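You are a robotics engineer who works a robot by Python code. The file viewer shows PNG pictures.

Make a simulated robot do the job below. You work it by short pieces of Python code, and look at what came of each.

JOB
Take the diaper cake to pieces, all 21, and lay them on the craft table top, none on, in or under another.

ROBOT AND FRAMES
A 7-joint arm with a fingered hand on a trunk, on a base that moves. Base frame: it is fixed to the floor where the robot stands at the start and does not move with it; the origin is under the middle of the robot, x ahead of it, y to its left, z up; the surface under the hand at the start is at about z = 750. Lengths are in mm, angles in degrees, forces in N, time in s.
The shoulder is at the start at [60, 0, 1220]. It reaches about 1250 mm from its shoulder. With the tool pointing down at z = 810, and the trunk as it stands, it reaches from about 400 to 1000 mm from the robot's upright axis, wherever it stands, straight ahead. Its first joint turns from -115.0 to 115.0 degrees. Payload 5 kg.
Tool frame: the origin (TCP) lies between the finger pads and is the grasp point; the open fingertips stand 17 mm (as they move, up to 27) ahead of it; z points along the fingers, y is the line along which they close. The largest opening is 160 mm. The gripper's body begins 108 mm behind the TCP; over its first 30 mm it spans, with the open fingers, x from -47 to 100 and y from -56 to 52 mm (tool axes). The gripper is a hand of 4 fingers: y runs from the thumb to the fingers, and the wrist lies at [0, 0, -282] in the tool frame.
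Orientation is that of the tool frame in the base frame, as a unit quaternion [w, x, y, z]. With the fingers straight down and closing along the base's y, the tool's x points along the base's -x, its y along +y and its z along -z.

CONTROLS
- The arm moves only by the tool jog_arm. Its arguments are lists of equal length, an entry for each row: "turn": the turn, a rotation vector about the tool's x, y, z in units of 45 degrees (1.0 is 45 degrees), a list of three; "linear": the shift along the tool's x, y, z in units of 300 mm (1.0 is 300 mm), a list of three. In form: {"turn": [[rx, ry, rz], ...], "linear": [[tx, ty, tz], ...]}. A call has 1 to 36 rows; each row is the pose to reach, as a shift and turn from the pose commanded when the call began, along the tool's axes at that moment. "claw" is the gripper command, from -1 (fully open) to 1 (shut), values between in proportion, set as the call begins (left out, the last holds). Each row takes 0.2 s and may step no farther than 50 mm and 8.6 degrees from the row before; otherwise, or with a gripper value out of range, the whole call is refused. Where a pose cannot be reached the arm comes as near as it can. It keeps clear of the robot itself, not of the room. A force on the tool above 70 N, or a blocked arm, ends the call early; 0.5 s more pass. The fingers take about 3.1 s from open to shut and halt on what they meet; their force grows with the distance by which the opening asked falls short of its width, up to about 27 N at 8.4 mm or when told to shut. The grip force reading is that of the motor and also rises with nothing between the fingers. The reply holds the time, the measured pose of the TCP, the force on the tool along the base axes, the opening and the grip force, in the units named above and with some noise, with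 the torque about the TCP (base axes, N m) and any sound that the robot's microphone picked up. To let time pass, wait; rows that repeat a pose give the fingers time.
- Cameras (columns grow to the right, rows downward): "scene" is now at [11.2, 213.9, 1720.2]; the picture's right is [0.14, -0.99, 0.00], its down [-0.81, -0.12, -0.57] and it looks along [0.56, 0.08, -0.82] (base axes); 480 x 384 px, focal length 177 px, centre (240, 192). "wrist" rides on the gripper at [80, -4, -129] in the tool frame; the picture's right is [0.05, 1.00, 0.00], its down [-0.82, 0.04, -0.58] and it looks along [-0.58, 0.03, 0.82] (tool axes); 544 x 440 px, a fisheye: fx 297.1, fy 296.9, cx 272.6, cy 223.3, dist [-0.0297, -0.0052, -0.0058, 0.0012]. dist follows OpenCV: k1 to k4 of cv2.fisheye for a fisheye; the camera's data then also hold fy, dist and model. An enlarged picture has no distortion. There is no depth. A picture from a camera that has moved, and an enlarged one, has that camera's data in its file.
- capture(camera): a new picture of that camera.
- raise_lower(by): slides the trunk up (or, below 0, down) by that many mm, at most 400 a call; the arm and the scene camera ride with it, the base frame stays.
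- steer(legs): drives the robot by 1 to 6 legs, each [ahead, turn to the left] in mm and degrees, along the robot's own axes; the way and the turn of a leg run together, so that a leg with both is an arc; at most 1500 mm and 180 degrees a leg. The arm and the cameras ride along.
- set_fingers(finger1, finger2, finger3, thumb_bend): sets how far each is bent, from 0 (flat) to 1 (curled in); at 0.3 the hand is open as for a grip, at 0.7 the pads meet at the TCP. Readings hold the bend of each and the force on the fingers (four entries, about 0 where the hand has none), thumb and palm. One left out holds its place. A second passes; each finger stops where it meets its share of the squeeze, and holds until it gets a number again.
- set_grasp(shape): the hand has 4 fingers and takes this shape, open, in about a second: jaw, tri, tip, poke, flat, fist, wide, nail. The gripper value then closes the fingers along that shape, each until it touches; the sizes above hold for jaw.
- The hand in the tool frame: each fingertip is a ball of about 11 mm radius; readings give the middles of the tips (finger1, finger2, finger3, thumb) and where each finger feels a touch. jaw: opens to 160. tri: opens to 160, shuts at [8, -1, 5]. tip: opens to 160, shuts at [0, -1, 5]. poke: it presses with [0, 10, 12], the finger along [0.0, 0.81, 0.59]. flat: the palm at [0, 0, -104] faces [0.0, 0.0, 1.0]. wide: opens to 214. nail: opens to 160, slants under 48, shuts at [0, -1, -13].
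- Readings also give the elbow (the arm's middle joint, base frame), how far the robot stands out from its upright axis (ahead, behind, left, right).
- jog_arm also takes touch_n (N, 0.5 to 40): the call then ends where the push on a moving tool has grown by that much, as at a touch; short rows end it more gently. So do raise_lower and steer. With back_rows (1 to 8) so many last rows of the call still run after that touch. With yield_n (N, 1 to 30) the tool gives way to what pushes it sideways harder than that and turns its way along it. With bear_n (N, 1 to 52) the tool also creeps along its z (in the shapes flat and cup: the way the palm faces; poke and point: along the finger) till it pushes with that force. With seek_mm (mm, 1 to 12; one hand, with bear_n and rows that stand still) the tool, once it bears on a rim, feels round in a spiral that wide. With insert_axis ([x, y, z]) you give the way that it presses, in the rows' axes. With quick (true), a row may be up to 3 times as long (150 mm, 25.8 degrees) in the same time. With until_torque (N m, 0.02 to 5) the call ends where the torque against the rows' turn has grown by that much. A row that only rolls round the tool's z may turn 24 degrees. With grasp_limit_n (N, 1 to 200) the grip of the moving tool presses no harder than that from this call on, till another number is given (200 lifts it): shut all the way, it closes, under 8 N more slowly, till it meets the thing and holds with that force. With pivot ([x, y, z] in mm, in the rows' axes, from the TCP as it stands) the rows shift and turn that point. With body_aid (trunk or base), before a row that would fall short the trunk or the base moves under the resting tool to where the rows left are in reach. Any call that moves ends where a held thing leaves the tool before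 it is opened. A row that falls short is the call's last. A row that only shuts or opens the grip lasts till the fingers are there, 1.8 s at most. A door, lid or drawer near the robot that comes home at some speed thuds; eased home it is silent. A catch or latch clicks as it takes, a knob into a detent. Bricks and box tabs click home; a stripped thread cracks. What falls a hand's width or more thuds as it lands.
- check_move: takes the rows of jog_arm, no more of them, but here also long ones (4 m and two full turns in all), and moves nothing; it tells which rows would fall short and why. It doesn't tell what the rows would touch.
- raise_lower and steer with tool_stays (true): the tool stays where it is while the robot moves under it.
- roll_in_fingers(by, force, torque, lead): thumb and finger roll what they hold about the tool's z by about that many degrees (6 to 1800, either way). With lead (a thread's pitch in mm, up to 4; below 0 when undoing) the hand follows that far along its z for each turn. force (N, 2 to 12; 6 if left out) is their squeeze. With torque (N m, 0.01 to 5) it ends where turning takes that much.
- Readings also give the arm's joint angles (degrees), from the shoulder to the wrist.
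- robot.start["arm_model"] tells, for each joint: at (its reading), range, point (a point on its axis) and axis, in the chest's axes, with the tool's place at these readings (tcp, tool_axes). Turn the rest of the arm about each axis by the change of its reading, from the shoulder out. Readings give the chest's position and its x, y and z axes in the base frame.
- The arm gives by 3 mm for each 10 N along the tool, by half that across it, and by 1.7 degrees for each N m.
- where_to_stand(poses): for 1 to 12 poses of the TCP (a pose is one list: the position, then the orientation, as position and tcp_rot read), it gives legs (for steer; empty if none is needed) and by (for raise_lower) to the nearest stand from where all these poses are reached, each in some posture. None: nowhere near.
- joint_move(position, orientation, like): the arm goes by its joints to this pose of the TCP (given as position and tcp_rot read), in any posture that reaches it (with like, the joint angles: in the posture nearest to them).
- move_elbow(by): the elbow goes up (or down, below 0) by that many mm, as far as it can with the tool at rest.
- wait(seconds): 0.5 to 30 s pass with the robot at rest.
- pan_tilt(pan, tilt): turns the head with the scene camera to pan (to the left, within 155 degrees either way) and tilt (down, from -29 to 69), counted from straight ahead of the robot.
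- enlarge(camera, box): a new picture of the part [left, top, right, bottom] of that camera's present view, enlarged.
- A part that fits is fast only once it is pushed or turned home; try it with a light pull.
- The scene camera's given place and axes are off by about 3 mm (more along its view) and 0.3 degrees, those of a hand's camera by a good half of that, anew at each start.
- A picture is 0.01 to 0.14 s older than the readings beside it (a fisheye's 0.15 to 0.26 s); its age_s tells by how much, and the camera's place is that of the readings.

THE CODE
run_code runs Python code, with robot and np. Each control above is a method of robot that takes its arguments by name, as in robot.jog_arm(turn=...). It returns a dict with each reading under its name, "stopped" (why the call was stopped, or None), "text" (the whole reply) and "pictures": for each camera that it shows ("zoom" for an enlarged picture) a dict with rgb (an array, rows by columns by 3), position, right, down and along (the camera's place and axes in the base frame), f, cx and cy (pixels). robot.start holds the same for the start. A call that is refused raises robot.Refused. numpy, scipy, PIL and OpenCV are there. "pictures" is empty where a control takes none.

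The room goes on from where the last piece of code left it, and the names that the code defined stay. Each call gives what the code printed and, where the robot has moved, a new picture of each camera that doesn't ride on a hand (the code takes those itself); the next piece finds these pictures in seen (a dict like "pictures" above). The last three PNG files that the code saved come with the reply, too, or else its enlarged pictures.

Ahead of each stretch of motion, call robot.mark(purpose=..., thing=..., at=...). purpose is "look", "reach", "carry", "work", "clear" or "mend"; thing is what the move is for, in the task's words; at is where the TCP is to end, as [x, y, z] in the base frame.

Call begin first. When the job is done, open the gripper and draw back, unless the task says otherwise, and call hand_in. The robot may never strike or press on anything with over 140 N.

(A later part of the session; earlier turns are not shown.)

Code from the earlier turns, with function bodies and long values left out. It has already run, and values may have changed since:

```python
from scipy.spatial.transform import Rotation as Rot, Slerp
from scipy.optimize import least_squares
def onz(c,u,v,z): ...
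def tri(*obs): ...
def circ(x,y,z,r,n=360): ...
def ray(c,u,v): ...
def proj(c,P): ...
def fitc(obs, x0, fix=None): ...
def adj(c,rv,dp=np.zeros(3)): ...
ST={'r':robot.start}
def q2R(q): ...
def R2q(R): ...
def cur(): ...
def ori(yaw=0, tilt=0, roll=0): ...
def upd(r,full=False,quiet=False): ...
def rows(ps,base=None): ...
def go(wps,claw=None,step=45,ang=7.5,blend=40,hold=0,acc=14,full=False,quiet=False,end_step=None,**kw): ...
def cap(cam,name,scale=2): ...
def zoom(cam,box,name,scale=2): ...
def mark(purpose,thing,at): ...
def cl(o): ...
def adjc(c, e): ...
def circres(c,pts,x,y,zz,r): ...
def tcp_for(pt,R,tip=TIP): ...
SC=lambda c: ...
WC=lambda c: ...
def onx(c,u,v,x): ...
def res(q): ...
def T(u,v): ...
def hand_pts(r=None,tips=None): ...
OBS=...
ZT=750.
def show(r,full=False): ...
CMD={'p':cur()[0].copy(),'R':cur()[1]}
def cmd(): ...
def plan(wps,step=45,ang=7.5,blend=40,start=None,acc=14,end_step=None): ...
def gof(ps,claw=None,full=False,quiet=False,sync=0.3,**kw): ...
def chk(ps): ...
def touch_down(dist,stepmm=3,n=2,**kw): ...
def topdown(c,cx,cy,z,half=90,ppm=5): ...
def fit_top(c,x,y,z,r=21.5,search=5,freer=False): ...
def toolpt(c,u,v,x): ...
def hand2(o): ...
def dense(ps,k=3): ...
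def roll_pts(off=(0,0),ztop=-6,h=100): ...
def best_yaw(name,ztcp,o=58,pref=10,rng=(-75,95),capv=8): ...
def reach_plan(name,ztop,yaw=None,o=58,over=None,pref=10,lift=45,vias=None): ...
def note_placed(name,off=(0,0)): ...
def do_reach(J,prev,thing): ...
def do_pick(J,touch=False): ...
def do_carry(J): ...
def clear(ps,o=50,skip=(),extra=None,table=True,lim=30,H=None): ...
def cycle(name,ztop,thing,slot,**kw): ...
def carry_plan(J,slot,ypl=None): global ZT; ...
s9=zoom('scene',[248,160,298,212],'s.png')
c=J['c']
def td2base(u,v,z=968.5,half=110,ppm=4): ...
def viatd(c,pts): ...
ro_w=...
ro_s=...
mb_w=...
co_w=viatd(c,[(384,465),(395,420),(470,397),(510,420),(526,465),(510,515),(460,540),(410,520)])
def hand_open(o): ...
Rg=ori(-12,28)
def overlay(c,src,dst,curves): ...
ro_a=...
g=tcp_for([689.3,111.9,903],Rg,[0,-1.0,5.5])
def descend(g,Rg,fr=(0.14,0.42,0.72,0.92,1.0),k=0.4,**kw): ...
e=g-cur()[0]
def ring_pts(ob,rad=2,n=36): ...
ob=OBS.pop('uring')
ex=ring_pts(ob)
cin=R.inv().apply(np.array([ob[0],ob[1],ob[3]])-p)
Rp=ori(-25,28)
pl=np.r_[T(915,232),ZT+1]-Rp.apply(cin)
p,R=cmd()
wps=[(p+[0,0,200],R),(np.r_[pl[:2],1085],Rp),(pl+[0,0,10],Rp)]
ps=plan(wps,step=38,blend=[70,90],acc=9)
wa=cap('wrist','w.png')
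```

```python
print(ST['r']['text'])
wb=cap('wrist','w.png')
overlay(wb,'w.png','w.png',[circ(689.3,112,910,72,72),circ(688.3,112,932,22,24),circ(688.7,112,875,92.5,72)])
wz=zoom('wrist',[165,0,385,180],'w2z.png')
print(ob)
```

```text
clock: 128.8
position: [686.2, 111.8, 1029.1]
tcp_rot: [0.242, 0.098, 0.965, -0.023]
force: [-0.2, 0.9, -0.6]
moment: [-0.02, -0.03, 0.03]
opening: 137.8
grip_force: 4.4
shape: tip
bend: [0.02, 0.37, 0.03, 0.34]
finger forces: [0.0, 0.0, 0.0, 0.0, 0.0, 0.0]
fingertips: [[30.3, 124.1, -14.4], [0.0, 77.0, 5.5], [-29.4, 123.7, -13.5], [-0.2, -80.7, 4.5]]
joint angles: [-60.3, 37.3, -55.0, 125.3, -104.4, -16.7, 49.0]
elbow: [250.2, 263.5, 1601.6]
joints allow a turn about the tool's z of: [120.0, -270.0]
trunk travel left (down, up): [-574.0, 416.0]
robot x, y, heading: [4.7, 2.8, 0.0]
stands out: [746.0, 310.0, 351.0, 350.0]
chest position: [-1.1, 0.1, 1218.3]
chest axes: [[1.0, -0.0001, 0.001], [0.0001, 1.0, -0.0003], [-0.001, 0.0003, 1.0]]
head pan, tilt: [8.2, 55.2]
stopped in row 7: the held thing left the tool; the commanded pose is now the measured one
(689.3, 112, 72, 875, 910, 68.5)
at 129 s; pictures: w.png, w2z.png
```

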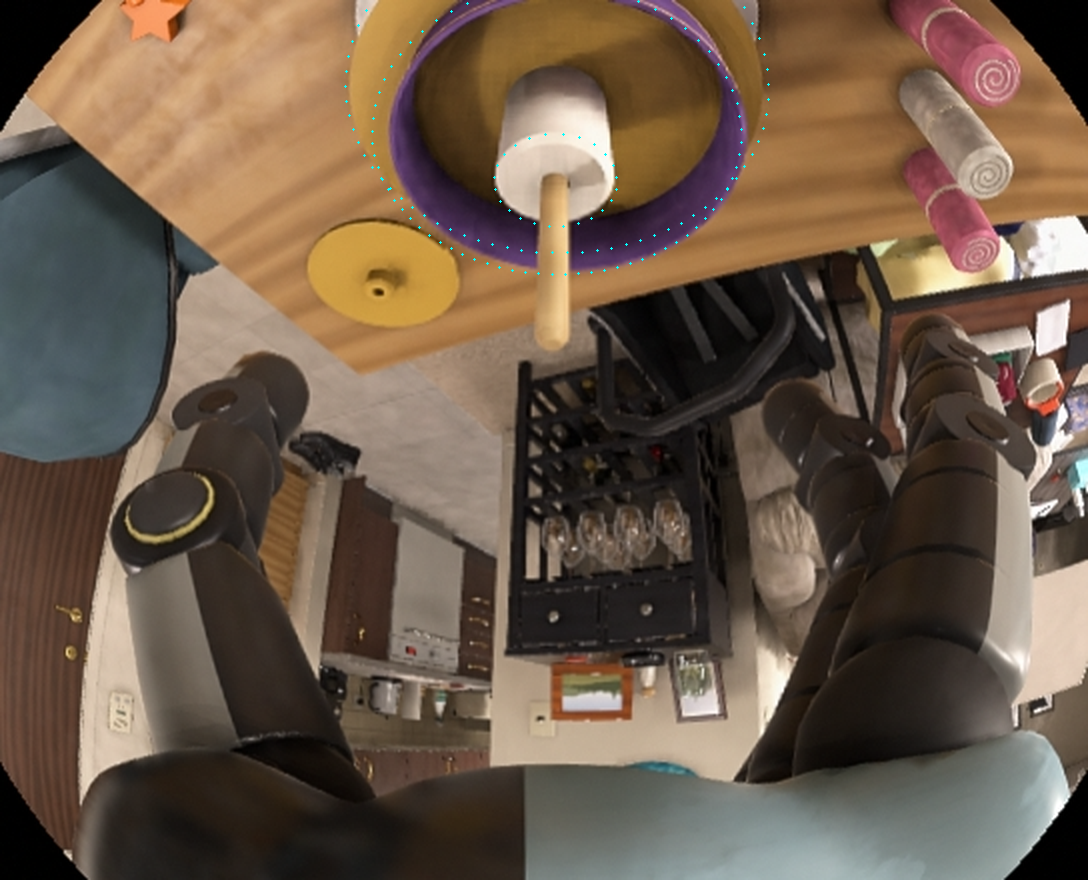

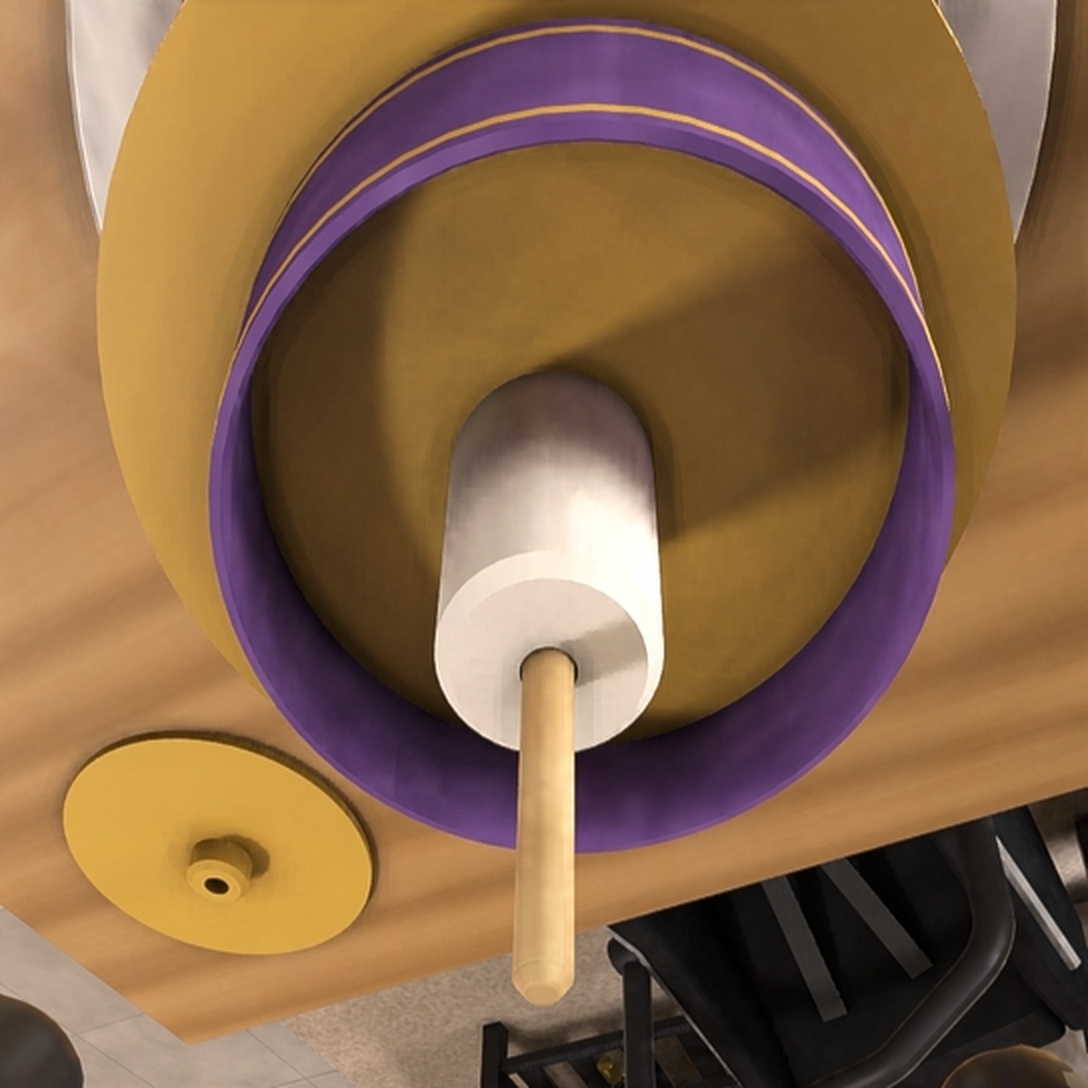

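```python
CMD['p'],CMD['R']=cur()[0].copy(),cur()[1]
OBS['uring']=(688,116,73,875,910,67)
Rg=ori(0,62); g=tcp_for([688.3,112,962],Rg,[0,-1.6,5.2])
wps=[([655,113,1005],ori(-4,50)),(g,Rg)]
ps=plan(wps,step=30,ang=7,blend=35,acc=9); ps+=[ps[-1]]*2
print(len(ps),clear(dense(ps),o=40),clear(dense(ps),o=90)); chk(ps)
chk([(g,Rg)]+[(g+[0,0,50*i],Rg) for i in range(1,6)])
mark('reach','wooden dowel of the cake',g)
gof(ps,claw=cl(36),grasp_limit_n=200,full=True)
wa=cap('wrist','w.png')
overlay(wa,'w.png','w.png',[circ(688.3,112,932,22,24),circ(688.3,112,1006,4,8),circ(688.7,112,875,92.5,72)])
```

```text
10 {'dowel': (14.9, 23, 12), 'core': (19.8, 23, 12), 'uring': (21.4, 29, 32)} {'uring': (21.4, 29, 32)}
10 every row is in reach
6 every row is in reach
clock: 131.5 | position: [683.6, 112.0, 965.3] | force: [-0.4, -0.7, 0.9] | opening: 36.4 | grip_force: 0.0 | finger forces: [0.0, 0.0, 0.0, 0.1, 0.0, 0.0] | fingertips: [[29.7, 122.8, -13.2], [0.1, 27.4, 7.2], [-29.7, 126.0, -14.6], [0.6, -31.1, 4.2]] | joint angles: [-73.4, 74.3, -61.7, 140.2, -3.8, -56.9, -19.1] | elbow: [236.7, 455.4, 1333.8] | tcp_rot: [0.515, 0.001, 0.857, 0.0] | moment: [-0.01, 0.02, 0.01]
   extra {'mean force': [0.21, 0.49, -0.07]}
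at 132 s; pictures: scene, w.png
```

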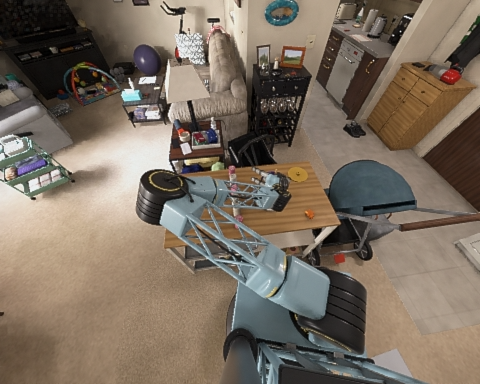

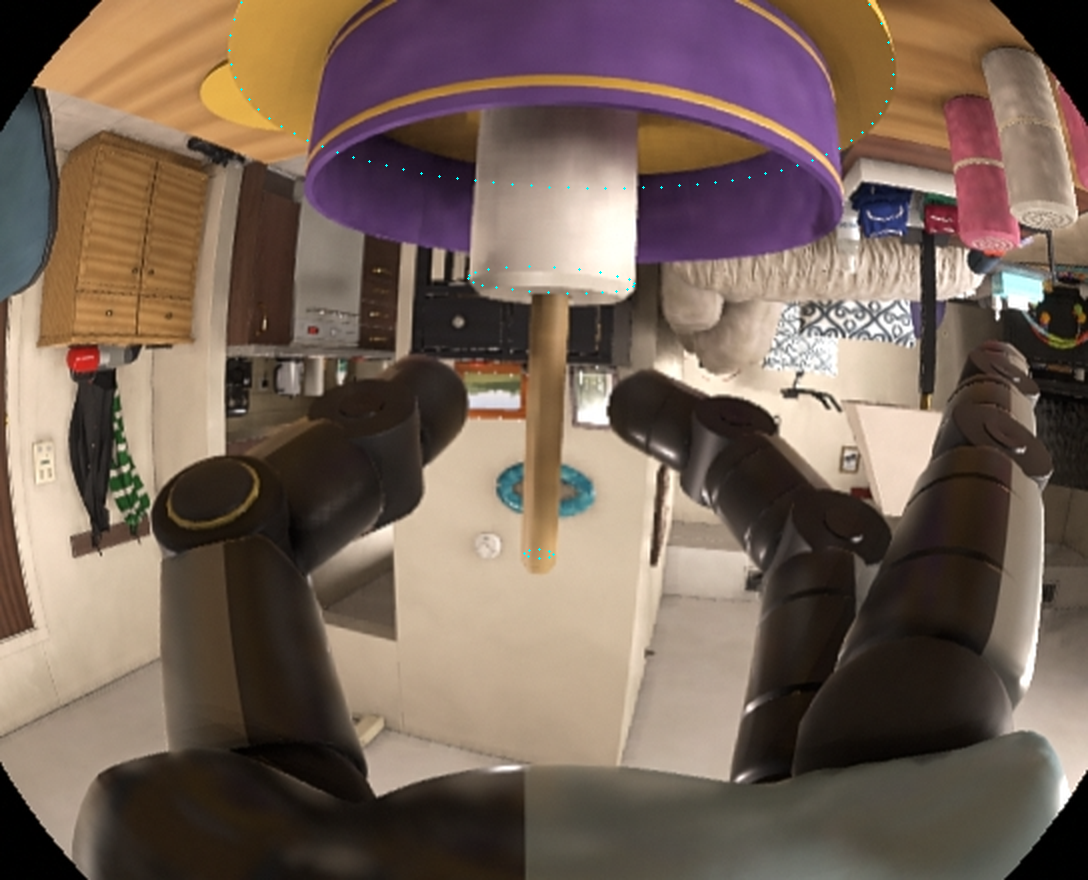

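```python
p,R=cmd()
r=gof([(p+[0,1.4,0],R)]*7,claw=1,grasp_limit_n=22,full=True)
wa=cap('wrist','w.png')
if 4<r['opening']<10 and r['finger forces'][1]>3:
    p,R=cmd(); mark('work','wooden dowel: pull it up out of the cake',p+[0,0,24])
    r=gof([(p+[0,0,2*i],R) for i in range(1,13)],touch_n=12,full=True)
    wb=cap('wrist','w2.png')
```

```text
clock: 133.4 | position: [683.4, 114.4, 964.3] | force: [0.2, -0.6, 0.1] | opening: 4.0 | grip_force: 22.2 | finger forces: [0.1, 19.2, 0.1, 0.0, 19.9, 0.0] | fingertips: [[29.8, 115.0, -5.7], [0.1, 10.6, 5.7], [-29.5, 117.2, -7.9], [0.6, -16.0, 3.2]] | joint angles: [-73.5, 74.3, -61.6, 140.0, -3.8, -56.6, -19.1] | elbow: [232.7, 453.8, 1334.8] | tcp_rot: [0.515, 0.002, 0.857, 0.0] | moment: [0.0, 0.01, 0.0]
   extra {'mean force': [-0.31, -0.17, 0.19], 'touch': [None, [-0.1, 2.6, 5.3], None, [-1.1, -7.0, 5.1]]}
at 133 s; pictures: scene, w.png
```

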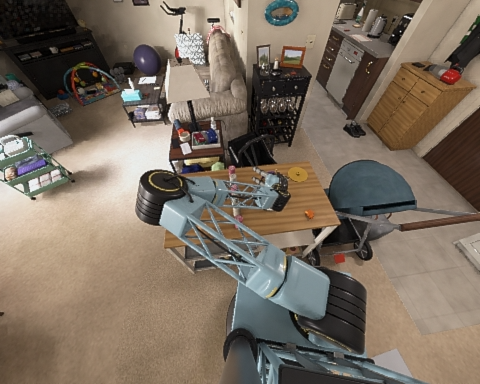

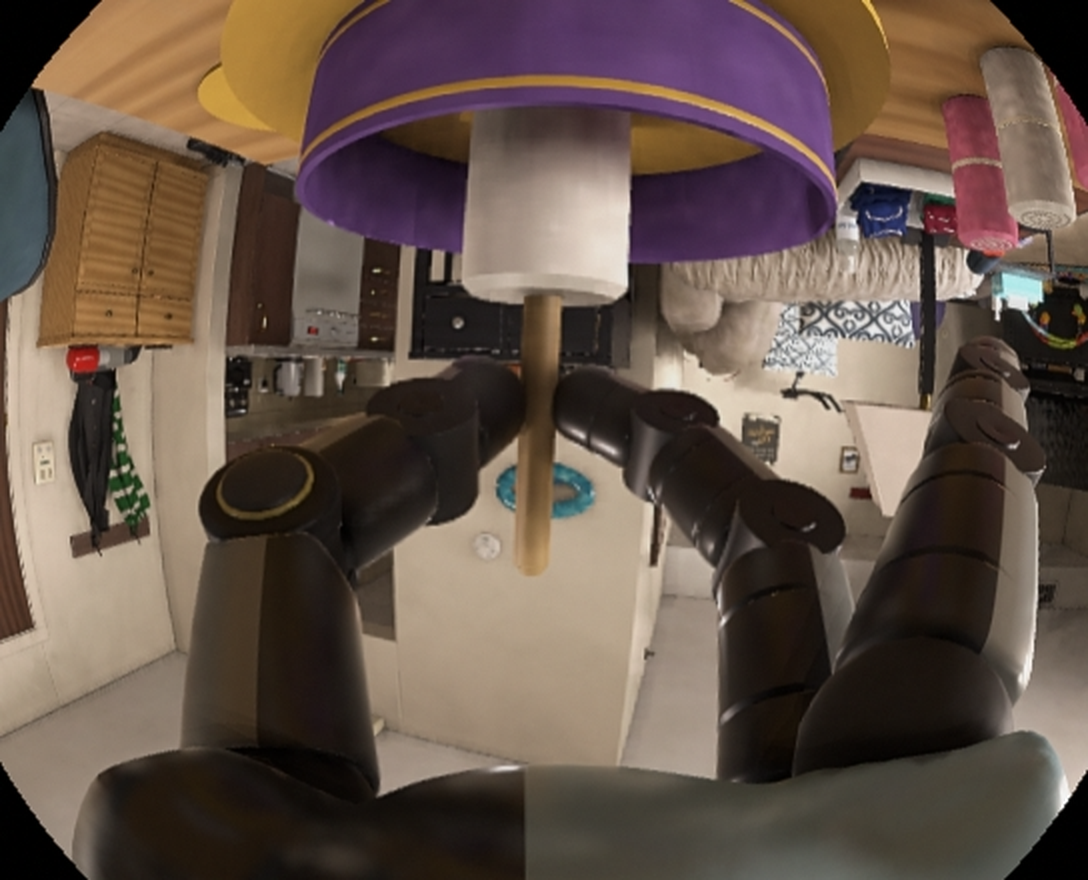

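```python
p,R=cmd(); mark('work','wooden dowel: pull it up out of the cake',p+[0,0,24])
r=gof([(p+[0,0,2*i],R) for i in range(1,13)],touch_n=12,full=True)
wb=cap('wrist','w2.png')
```

```text
clock: 134.7 | position: [684.3, 113.0, 965.5] | force: [-0.1, -0.6, -0.8] | opening: 4.0 | grip_force: 22.2 | finger forces: [0.0, 19.9, 0.1, 0.0, 21.4, 0.0] | fingertips: [[29.7, 105.1, 0.3], [0.5, 9.2, 6.0], [-29.7, 98.3, 2.8], [0.6, -16.0, 3.2]] | joint angles: [-73.4, 74.1, -61.6, 140.0, -3.8, -56.6, -19.2] | elbow: [236.5, 453.0, 1335.8] | tcp_rot: [0.515, 0.002, 0.857, 0.0] | moment: [0.0, 0.0, -0.04]
   extra {'touch': [None, [0.7, 3.1, 6.3], None, [-0.4, -7.5, 4.1]], 'STOP': 'stopped in row 4: the force on the tool changed by as much as was asked; the commanded pose now lies on the ro'}
at 135 s; pictures: scene, w2.png
```

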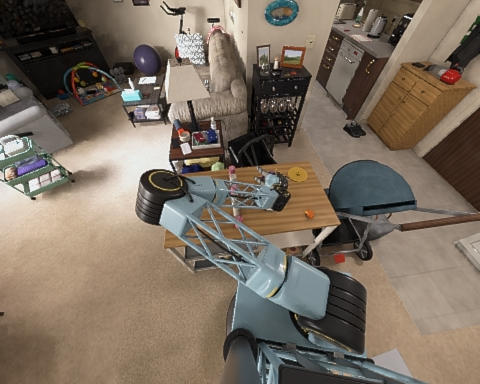

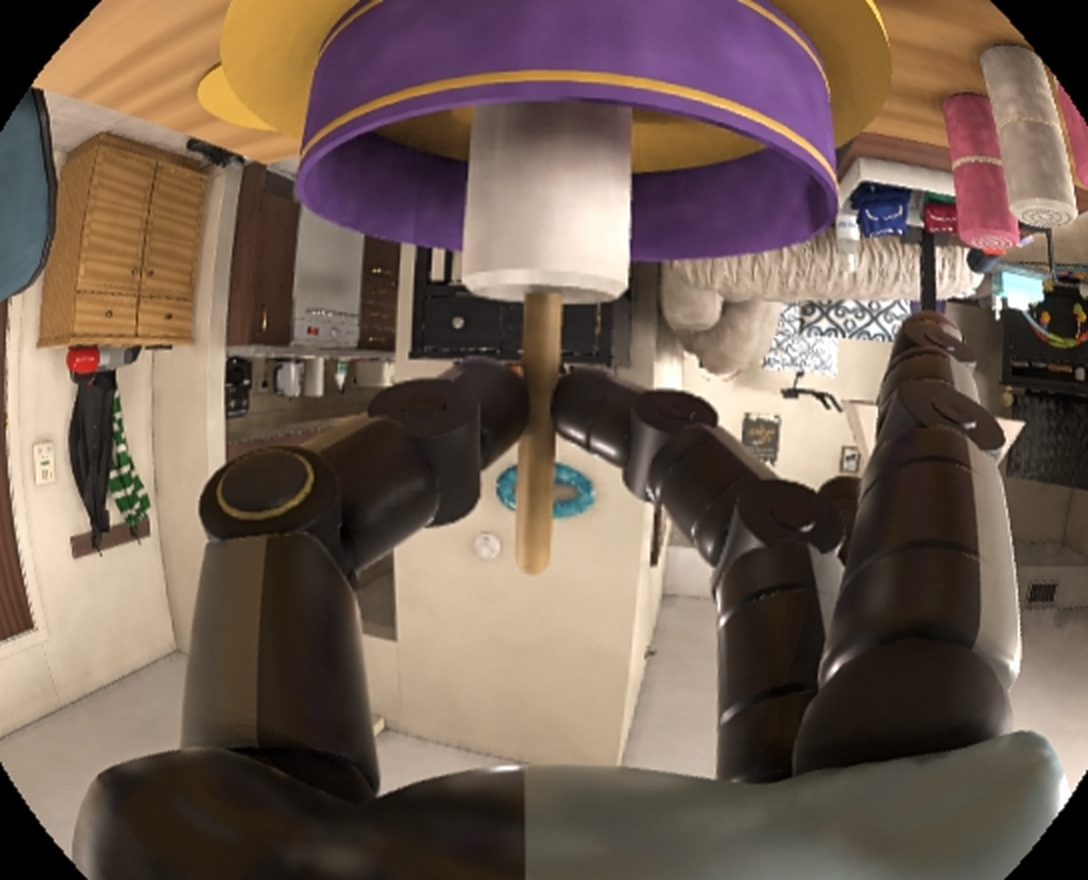

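```python
p,R=cmd()
r=gof([(p+[0,0,1.25*i],R) for i in range(1,17)],touch_n=20,full=True)
print(r['text'][-300:])
wb=cap('wrist','w2.png')
```

```text
clock: 138.4 | position: [688.5, 114.8, 986.6] | force: [10.6, -2.6, -0.7] | opening: 0.0 | grip_force: 21.7 | finger forces: [0.0, 0.0, 0.0, 0.0, 0.1, 0.0] | fingertips: [[30.8, 102.0, 2.5], [-0.5, -0.8, 3.1], [-29.7, 98.3, 2.8], [-0.4, -11.3, 1.6]] | joint angles: [-73.8, 71.8, -63.6, 140.4, -6.0, -55.8, -19.7] | elbow: [230.0, 451.3, 1356.8] | tcp_rot: [0.518, 0.001, 0.856, 0.002] | moment: [0.04, -0.03, 0.09]
   OFF [4.9 0.3 1.1] [ 0.2 -0.4  0.1]
ut the tool's z of: [350.0, -70.0]
trunk travel left (down, up): [-575.0, 415.0]
robot x, y, heading: [4.7, 2.8, 0.0]
stands out: [722.0, 310.0, 545.0, 350.0]
chest position: [1.1, -0.6, 1220.2]
chest axes: [[1.0, 0.0, -0.0006], [0.0, 1.0, -0.0001], [0.0006, 0.0001, 1.0]]
head pan, tilt: [8.2, 55.2]
at 138 s; pictures: scene, w2.png
```

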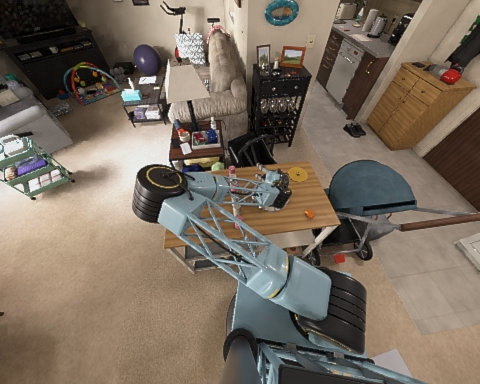

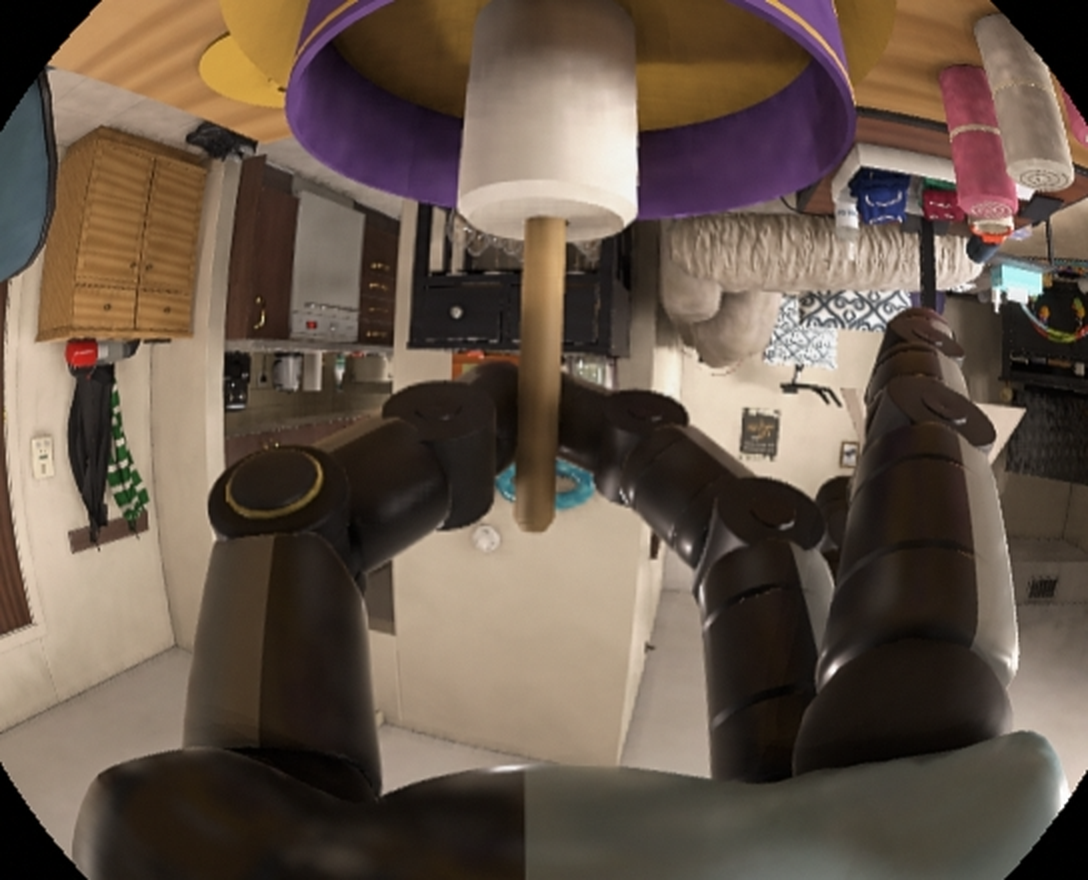

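```python
p,R=cmd(); mark('clear','wooden dowel',p)
r=gof([(p,R)]*4,claw=cl(40),grasp_limit_n=200,full=True)
wb=cap('wrist','w2.png')
overlay(wb,'w2.png','w2.png',[circ(688.3,112,932,22,24),circ(688.3,112,1009,2.5,8),circ(688.7,112,875,92.5,72)])
s10=zoom('scene',[248,160,298,212],'s.png')
overlay(SC(s10),'s.png','s.png',[circ(688.7,112.2,766.8,119.2,72),circ(688.5,112,873,92.5,72)])
```

```text
clock: 140.7 | position: [688.2, 115.0, 986.7] | force: [-0.6, -0.1, 0.0] | opening: 40.6 | grip_force: 0.0 | finger forces: [0.0, 0.0, 0.0, 0.0, 0.0, 0.0] | fingertips: [[30.0, 123.7, -14.7], [-0.1, 29.8, 5.8], [-30.1, 124.2, -15.1], [-0.2, -32.4, 4.1]] | joint angles: [-73.8, 71.7, -63.5, 140.3, -6.0, -55.7, -19.7] | elbow: [230.0, 451.3, 1356.8] | tcp_rot: [0.518, 0.001, 0.856, 0.001] | moment: [0.04, 0.0, 0.0]
   extra {'mean force': [2.46, -0.71, 0.09]}
   OFF [4.6 0.5 1.2] [ 0.1 -0.4  0. ]
at 141 s; pictures: scene, w2.png, s.png
```

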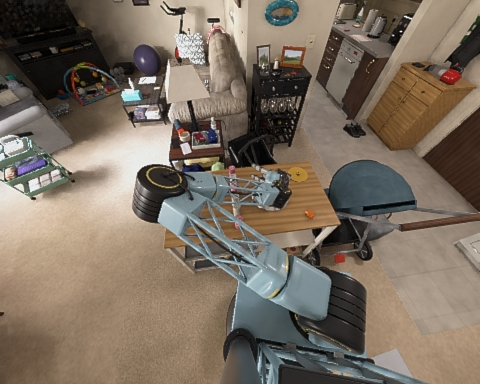

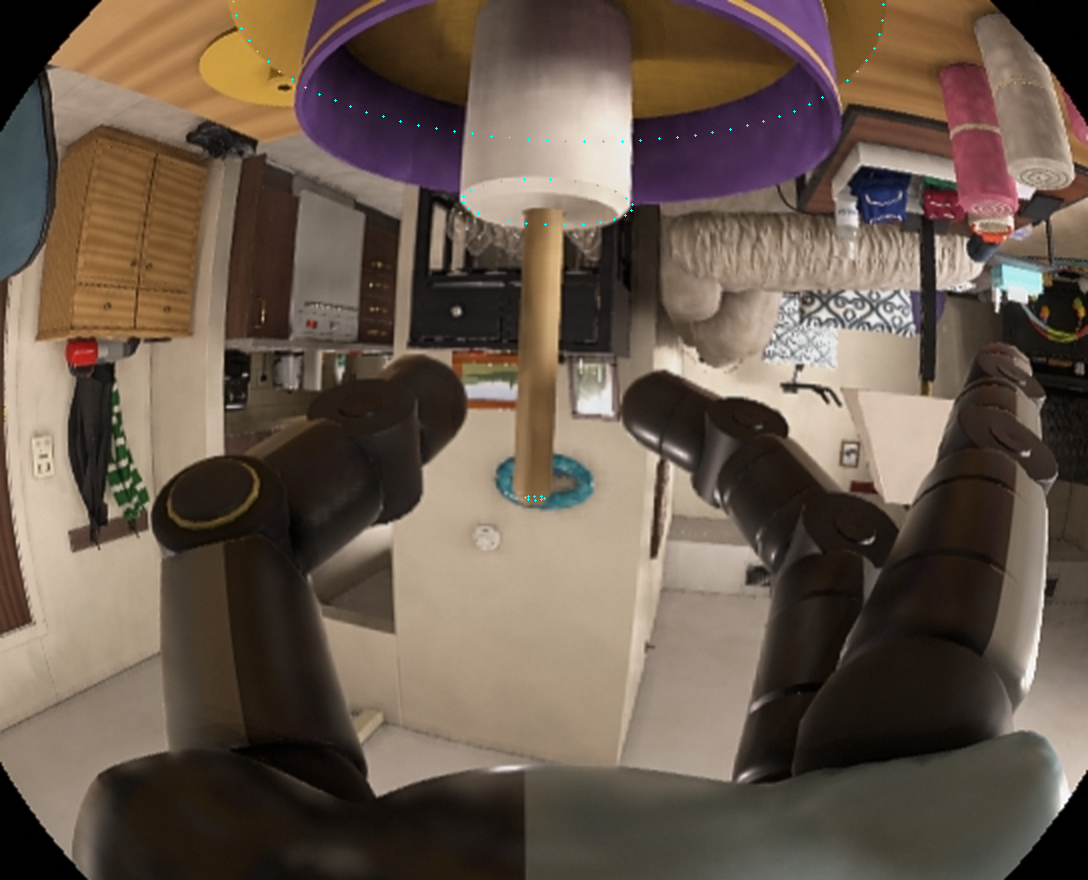

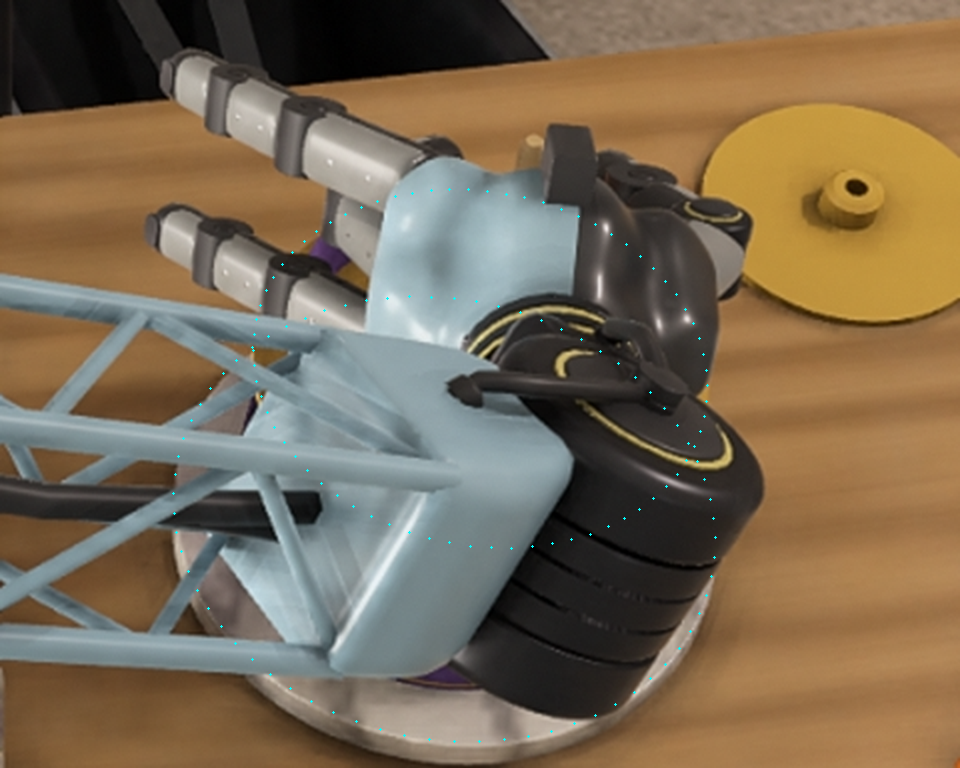

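```python
CMD['p'],CMD['R']=cur()[0]-[1.5,0,0],cur()[1]
ro_b=[(296,90),(305,50),(335,15),(790,20),(825,65),(842,110),(820,160),(740,195),(660,203),(440,185),(370,163),(315,130)]
print(fitc([(wb,ro_b)],[688,116,910,72],{2:910}),fitc([(wb,ro_b)],[688,116,910,72],{3:72}))
rc=fitc([(wb,ro_b)],[688,116,910,72],{3:72})[0][:2]
OBS['uring']=(rc[0],rc[1],72,875,910,68.5)
Rg=ori(16,27); d=np.array([-np.sin(np.radians(16)),np.cos(np.radians(16))])
g=tcp_for(np.r_[rc+70.3*d,902.5],Rg,[0,-1.6,5.2]); print(g)
print(clear([(g,Rg)],o=20),clear([(g,Rg)],o=4))
pre=g+[0,0,34]
wps=[([655,118,1000],ori(2,58)),(g+[-15,0,95],ori(14,32)),(pre,Rg)]
ps=plan(wps,step=32,ang=7,blend=[22,35],acc=10); ps+=[ps[-1]]
print(len(ps),clear(dense(ps),o=36),clear(dense(ps),o=20)); chk(ps)
```

```text
(array([685.2, 118. , 910. ,  72.1]), 2.15) (array([684.9, 118. , 910.1,  72. ]), 2.15)
[662.8 186.4 907.1]
{'lower': (16.0, 0, 0), 'dowel': (19.0, 0, 19), 'core': (7.6, 0, 17), 'uring': (7.1, 0, 12)} {'lower': (15.8, 0, 0), 'dowel': (23.0, 0, 19), 'core': (12.9, 0, 18), 'uring': (-0.9, 0, 12)}
11 {'dowel': (11.2, 1, 12), 'core': (14.0, 32, 13), 'uring': (26.7, 32, 12)} {'dowel': (3.2, 0, 12), 'core': (21.2, 32, 13), 'uring': (21.5, 29, 12)}
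11 every row is in reach
at 141 s; pictures: scene
```

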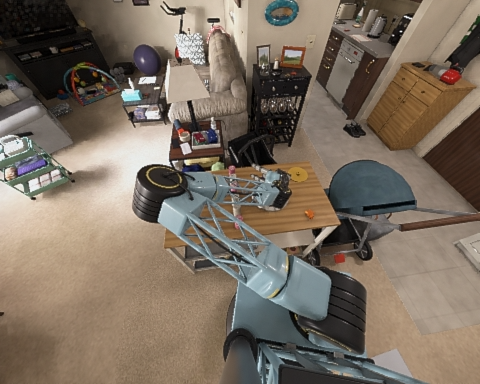

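```python
mark('mend','upper ribbon band: grip anew at its wall',g)
gof(ps,claw=cl(22),full=True)
wa=cap('wrist','w.png')
overlay(wa,'w.png','w.png',[circ(rc[0],rc[1],910,72,72),circ(688.3,112,932,22,24),circ(688.7,112,875,92.5,72)])
```

```text
clock: 143.1 | position: [659.7, 186.9, 940.0] | force: [1.3, -0.4, -0.2] | opening: 22.0 | grip_force: 0.1 | finger forces: [0.0, 0.0, 0.0, 0.1, 0.0, 0.1] | fingertips: [[30.0, 123.7, -14.7], [0.4, 21.3, 6.4], [-30.2, 124.6, -14.5], [0.2, -24.4, 3.8]] | joint angles: [-62.4, 49.3, -54.3, 127.5, -69.8, -34.0, -1.6] | elbow: [275.2, 335.5, 1523.8] | tcp_rot: [0.227, -0.136, 0.964, 0.03] | moment: [0.01, -0.02, 0.02]
at 143 s; pictures: scene, w.png
```

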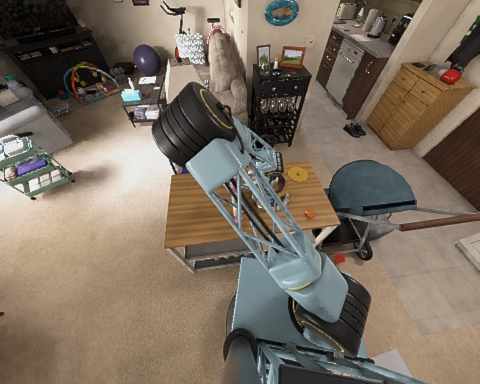

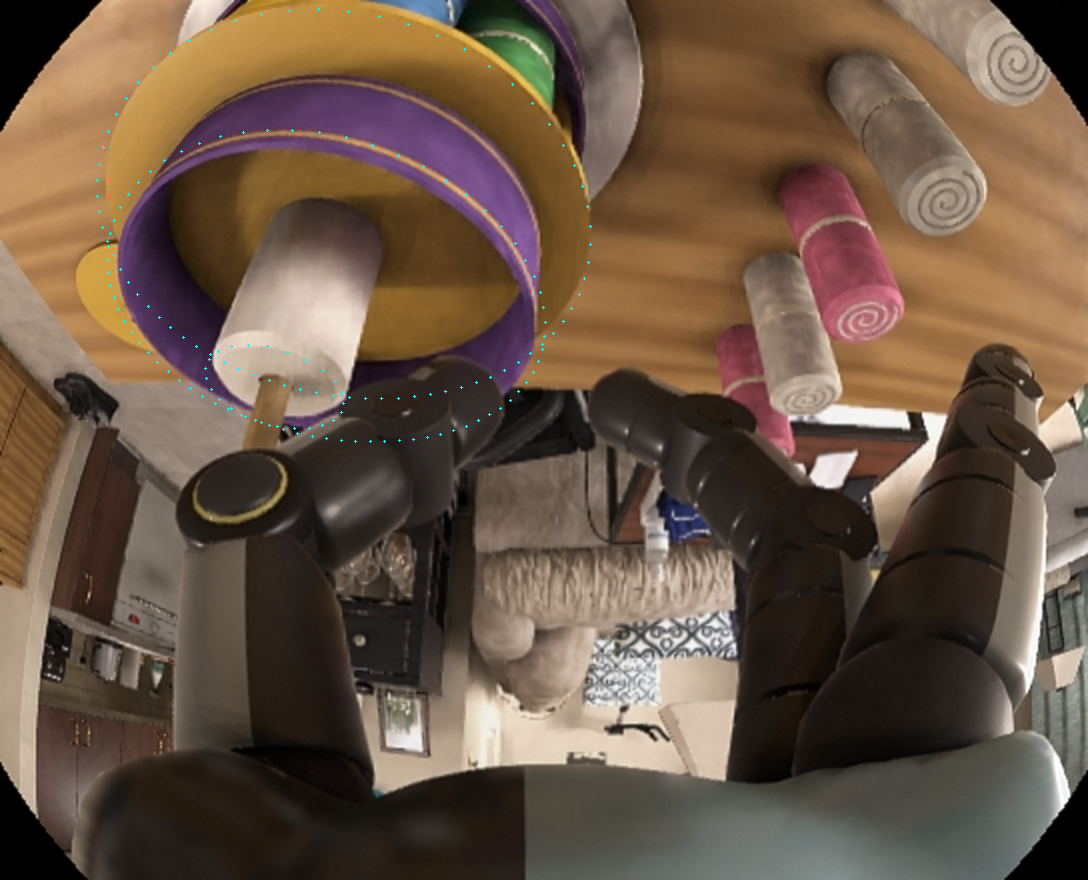

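```python
ro_c=[(119,260),(135,205),(185,163),(280,139),(370,148),(450,185),(510,245),(537,310),(525,370),(140,335),(200,392),(300,424)]
print(fitc([(wa,ro_c),(wb,ro_b)],[688,116,910,72]),fitc([(wa,ro_c)],[688,116,910,72],{3:71.5}))
q=fitc([(wa,ro_c)],[688,116,910,72],{3:71.5})[0]; rc=q[:2]
g=tcp_for(np.r_[rc+69.8*d,901],Rg,[0,-1.6,5.2]); print(g)
descend(g,Rg)
p,R=cmd(); e=g-cur()[0]; print(e)
r=gof([(p+0.6*e,R)]*5,claw=1,grasp_limit_n=25,full=True)
ob=(rc[0],rc[1],71.5,875,909); del OBS['uring']
p,R=cur(); ex=ring_pts(ob); cin=R.inv().apply(np.array([ob[0],ob[1],ob[3]])-p)
if r['finger forces'][1]>5 and r['finger forces'][4]>5:
    mark('carry','upper ribbon band',np.r_[T(45,385),782])
    p,R=cmd(); gof(plan([(p+[0,0,30],R)],step=12,acc=6),full=True)
wa=cap('wrist','w.png')
```

```text
(array([678. , 118.4, 913.5,  67.2]), 2.25) (array([689.3, 117.4, 905.4,  71.5]), 1.65)
[667.4 185.4 905.6]
clock: 144.4 | position: [665.4, 183.9, 905.2] | force: [-1.1, 1.8, 1.7] | opening: 22.0 | grip_force: 0.1 | finger forces: [0.0, 0.1, 0.1, 0.1, 2.1, 0.1] | joint angles: [-60.6, 53.8, -52.4, 126.4, -63.9, -35.9, -5.4]
   extra {'touch': [None, None, None, [-2.5, -58.0, -27.5]]}
[2.  1.5 0.4]
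clock: 145.8 | position: [666.3, 184.6, 903.3] | force: [0.5, -0.4, -0.8] | opening: 0.1 | grip_force: 25.3 | finger forces: [0.1, 12.4, 0.0, 0.1, 12.4, 0.0] | fingertips: [[30.0, 123.1, -12.7], [-0.3, 7.6, 5.5], [-30.1, 121.7, -11.8], [0.7, -12.6, 2.8]] | joint angles: [-60.5, 53.8, -52.3, 126.2, -64.1, -35.9, -5.2] | elbow: [295.2, 348.3, 1490.8] | tcp_rot: [0.227, -0.136, 0.964, 0.03] | moment: [0.01, 0.02, 0.0]
   extra {'mean force': [-0.08, -0.18, 0.2], 'touch': [None, [0.0, -0.3, 5.5], None, [-0.4, -2.9, 3.4]]}
   OFF [-3.2 -1.5 -2.9] [-0.4  0.4  0. ]
clock: 147.1 | position: [666.2, 187.1, 935.2] | force: [0.4, -0.3, 0.3] | opening: 0.1 | grip_force: 24.8 | finger forces: [0.0, 21.4, 0.0, 0.1, 21.5, 0.0] | fingertips: [[30.1, 95.2, 4.6], [-0.3, 7.6, 6.4], [-29.7, 100.0, 1.7], [0.2, -11.4, 4.3]] | joint angles: [-61.4, 50.0, -53.7, 126.5, -69.5, -34.1, -1.7] | elbow: [282.2, 333.8, 1519.6] | tcp_rot: [0.227, -0.136, 0.964, 0.031] | moment: [0.02, 0.0, 0.0]
   extra {'touch': [None, [-0.2, 0.4, 6.4], None, [0.5, -2.9, 4.5]]}
at 147 s; pictures: scene, w.png
```

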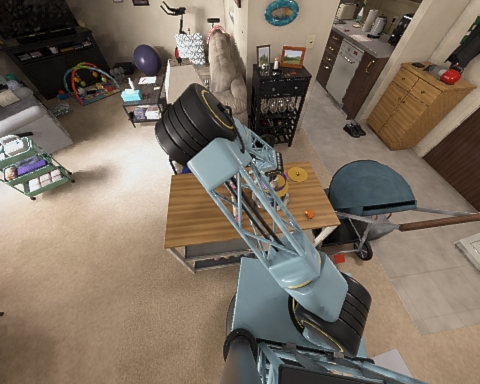

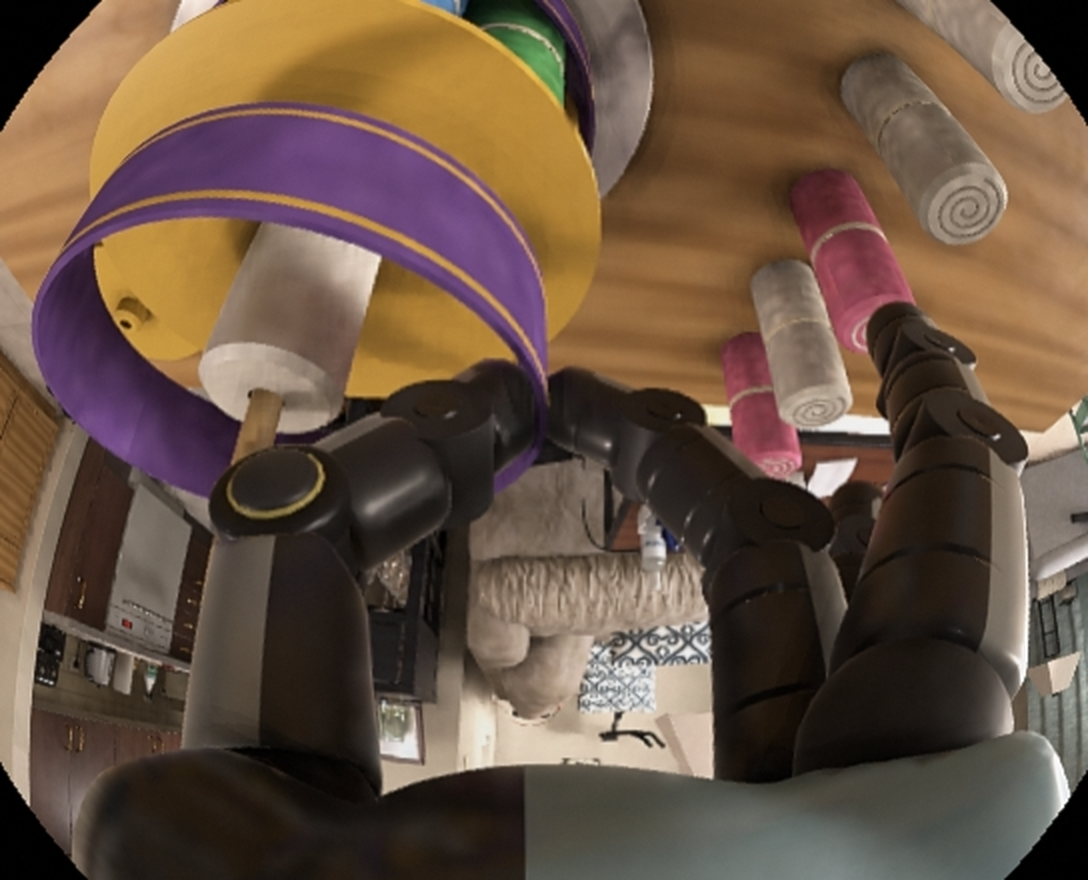

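```python
def ringpose(c,top,bot,r,h,x0,anchor=None):
    def curve(q,dz):
        Rr=Rot.from_rotvec(np.radians([q[3],q[4],0])); return q[:3]+Rr.apply(circ(0,0,dz,r,240))
    def res(q):
        o=[]
        for pts,dz in((top,h),(bot,0)):
            C=proj(c,curve(q,dz))
            for uv in pts:
                dd=np.linalg.norm(C-np.array(uv),axis=1); i=dd.argmin(); t=C[(i+1)%240]-C[i-1]; t/=np.linalg.norm(t); e=np.array(uv)-C[i]; o.append(e[0]*t[1]-e[1]*t[0])
        if anchor is not None:
            Rr=Rot.from_rotvec(np.radians([q[3],q[4],0])); a=Rr.inv().apply(anchor-q[:3]); o.append(3*(np.hypot(a[0],a[1])-(r-1.7)))
        return o
    s=least_squares(res,x0); return s.x,np.std(s.fun),curve
p,R=cur()
top=[(33,320),(48,272),(100,226),(200,201),(300,210),(400,245),(480,297),(532,355),(548,405),(45,380),(100,445),(160,480),(208,497),(520,475)]
bot=[(125,160),(200,115),(280,103),(360,118),(450,165),(515,228),(543,290)]
q,e,curve=ringpose(wa,top,bot,71.5,34,[688,117,905,0,0],p+R.apply([0,-1.5,5.3])); print(q,e)
overlay(wa,'w.png','w.png',[curve(q,0)[::3],curve(q,34)[::3]])
```

```text
[682.1 115.8 910.   -2.5  -1.4] 1.8177000941854422
at 147 s; pictures: w.png
```

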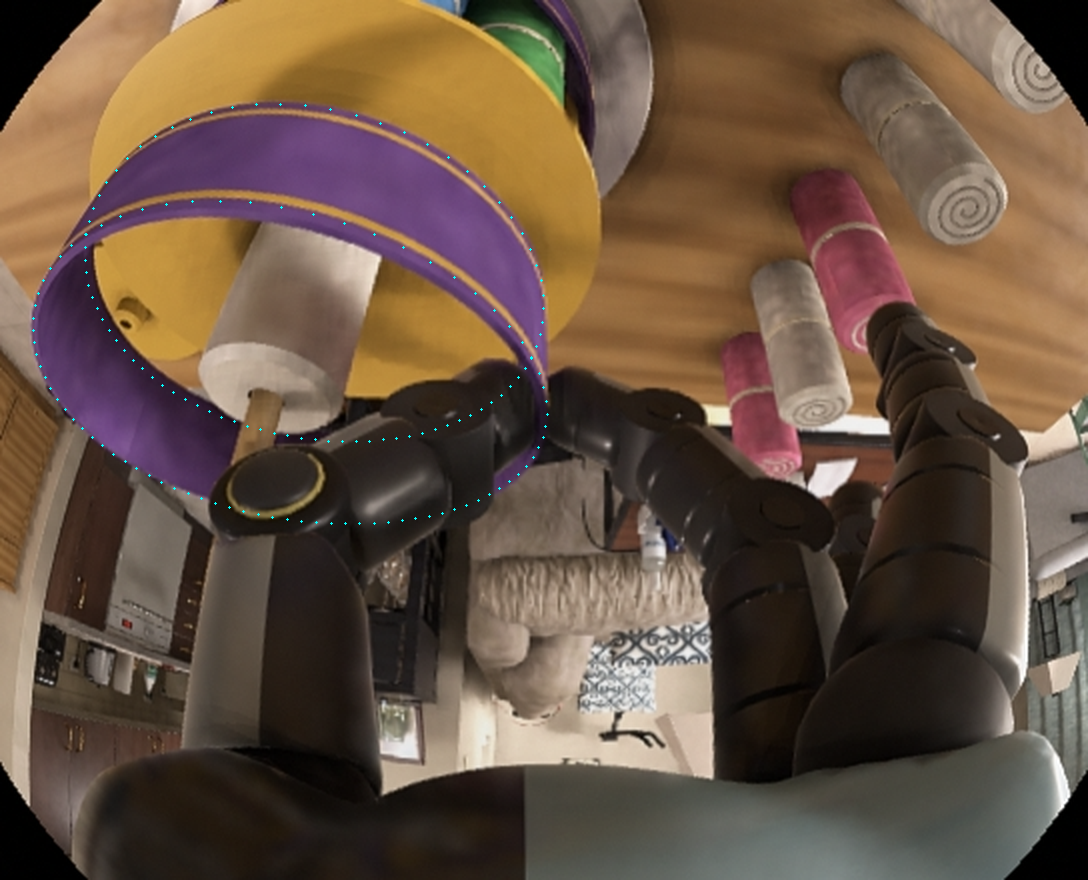

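```python
p,R=cur(); Rq=Rot.from_rotvec(np.radians([q[3],q[4],0]))
X=np.vstack([q[:3]+Rq.apply(circ(0,0,z,69.5,36)) for z in (2,17,32)]); ex=np.c_[R.inv().apply(X-p),np.full(len(X),2.)]
cin=R.inv().apply(q[:3]-p); Rp=Rq.inv()*R
pl=np.r_[T(120,385),ZT+2.5]-Rp.apply(cin); print(pl)
p,R=cmd()
wps=[(p+[0,0,165],R),(np.r_[pl[:2]+[0,-40],1000],Rp),(pl+[0,0,10],Rp)]
ps=plan(wps,step=42,blend=[55,130],acc=9)
print(len(ps),clear(dense(ps),o=2,extra=ex)); chk(ps)
mark('carry','upper ribbon band',pl)
r=gof(ps)
if not r['stopped']: r=touch_down(cur()[0][2]-pl[2]+7,stepmm=2.7,n=2,full=True)
wa=cap('wrist','w.png')
```

```text
[646.9 740.7 781.2]
25 {'dowel': (19.0, 0, 19), 'core': (26.0, 0, 14), 'table': (12, 74, 64)}
25 every row is in reach
clock: 152.7 | position: [647.4, 738.7, 792.1] | force: [-0.3, -0.7, 0.6] | opening: 0.1 | grip_force: 24.9 | finger forces: [0.1, 21.3, 0.0, 0.0, 21.6, 0.1] | joint angles: [-82.6, 86.2, -59.4, 64.7, -108.9, -38.7, 98.3]
   extra {'touch': [None, [0.3, -0.7, 4.1], None, [0.0, -3.2, 3.3]]}
clock: 154.4 | position: [647.9, 741.6, 780.5] | force: [0.8, 0.3, -0.3] | opening: 0.1 | grip_force: 25.7 | finger forces: [0.0, 22.5, 0.0, 0.1, 22.6, 0.0] | fingertips: [[30.1, 95.2, 4.6], [-0.3, 7.6, 6.4], [-30.1, 95.0, 4.5], [0.2, -11.4, 4.3]] | joint angles: [-82.3, 87.2, -59.3, 63.7, -108.7, -38.3, 98.7] | elbow: [162.8, 491.1, 1224.3] | tcp_rot: [0.217, -0.132, 0.966, 0.055] | moment: [-0.01, 0.03, 0.02]
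   extra {'touch': [None, [-0.5, 0.0, 4.7], None, [0.0, -3.1, 4.1]], 'STOP': 'stopped in row 6: the force on the tool changed by as much as was asked; the commanded pose now lies on the ro'}
at 154 s; pictures: scene, w.png
```

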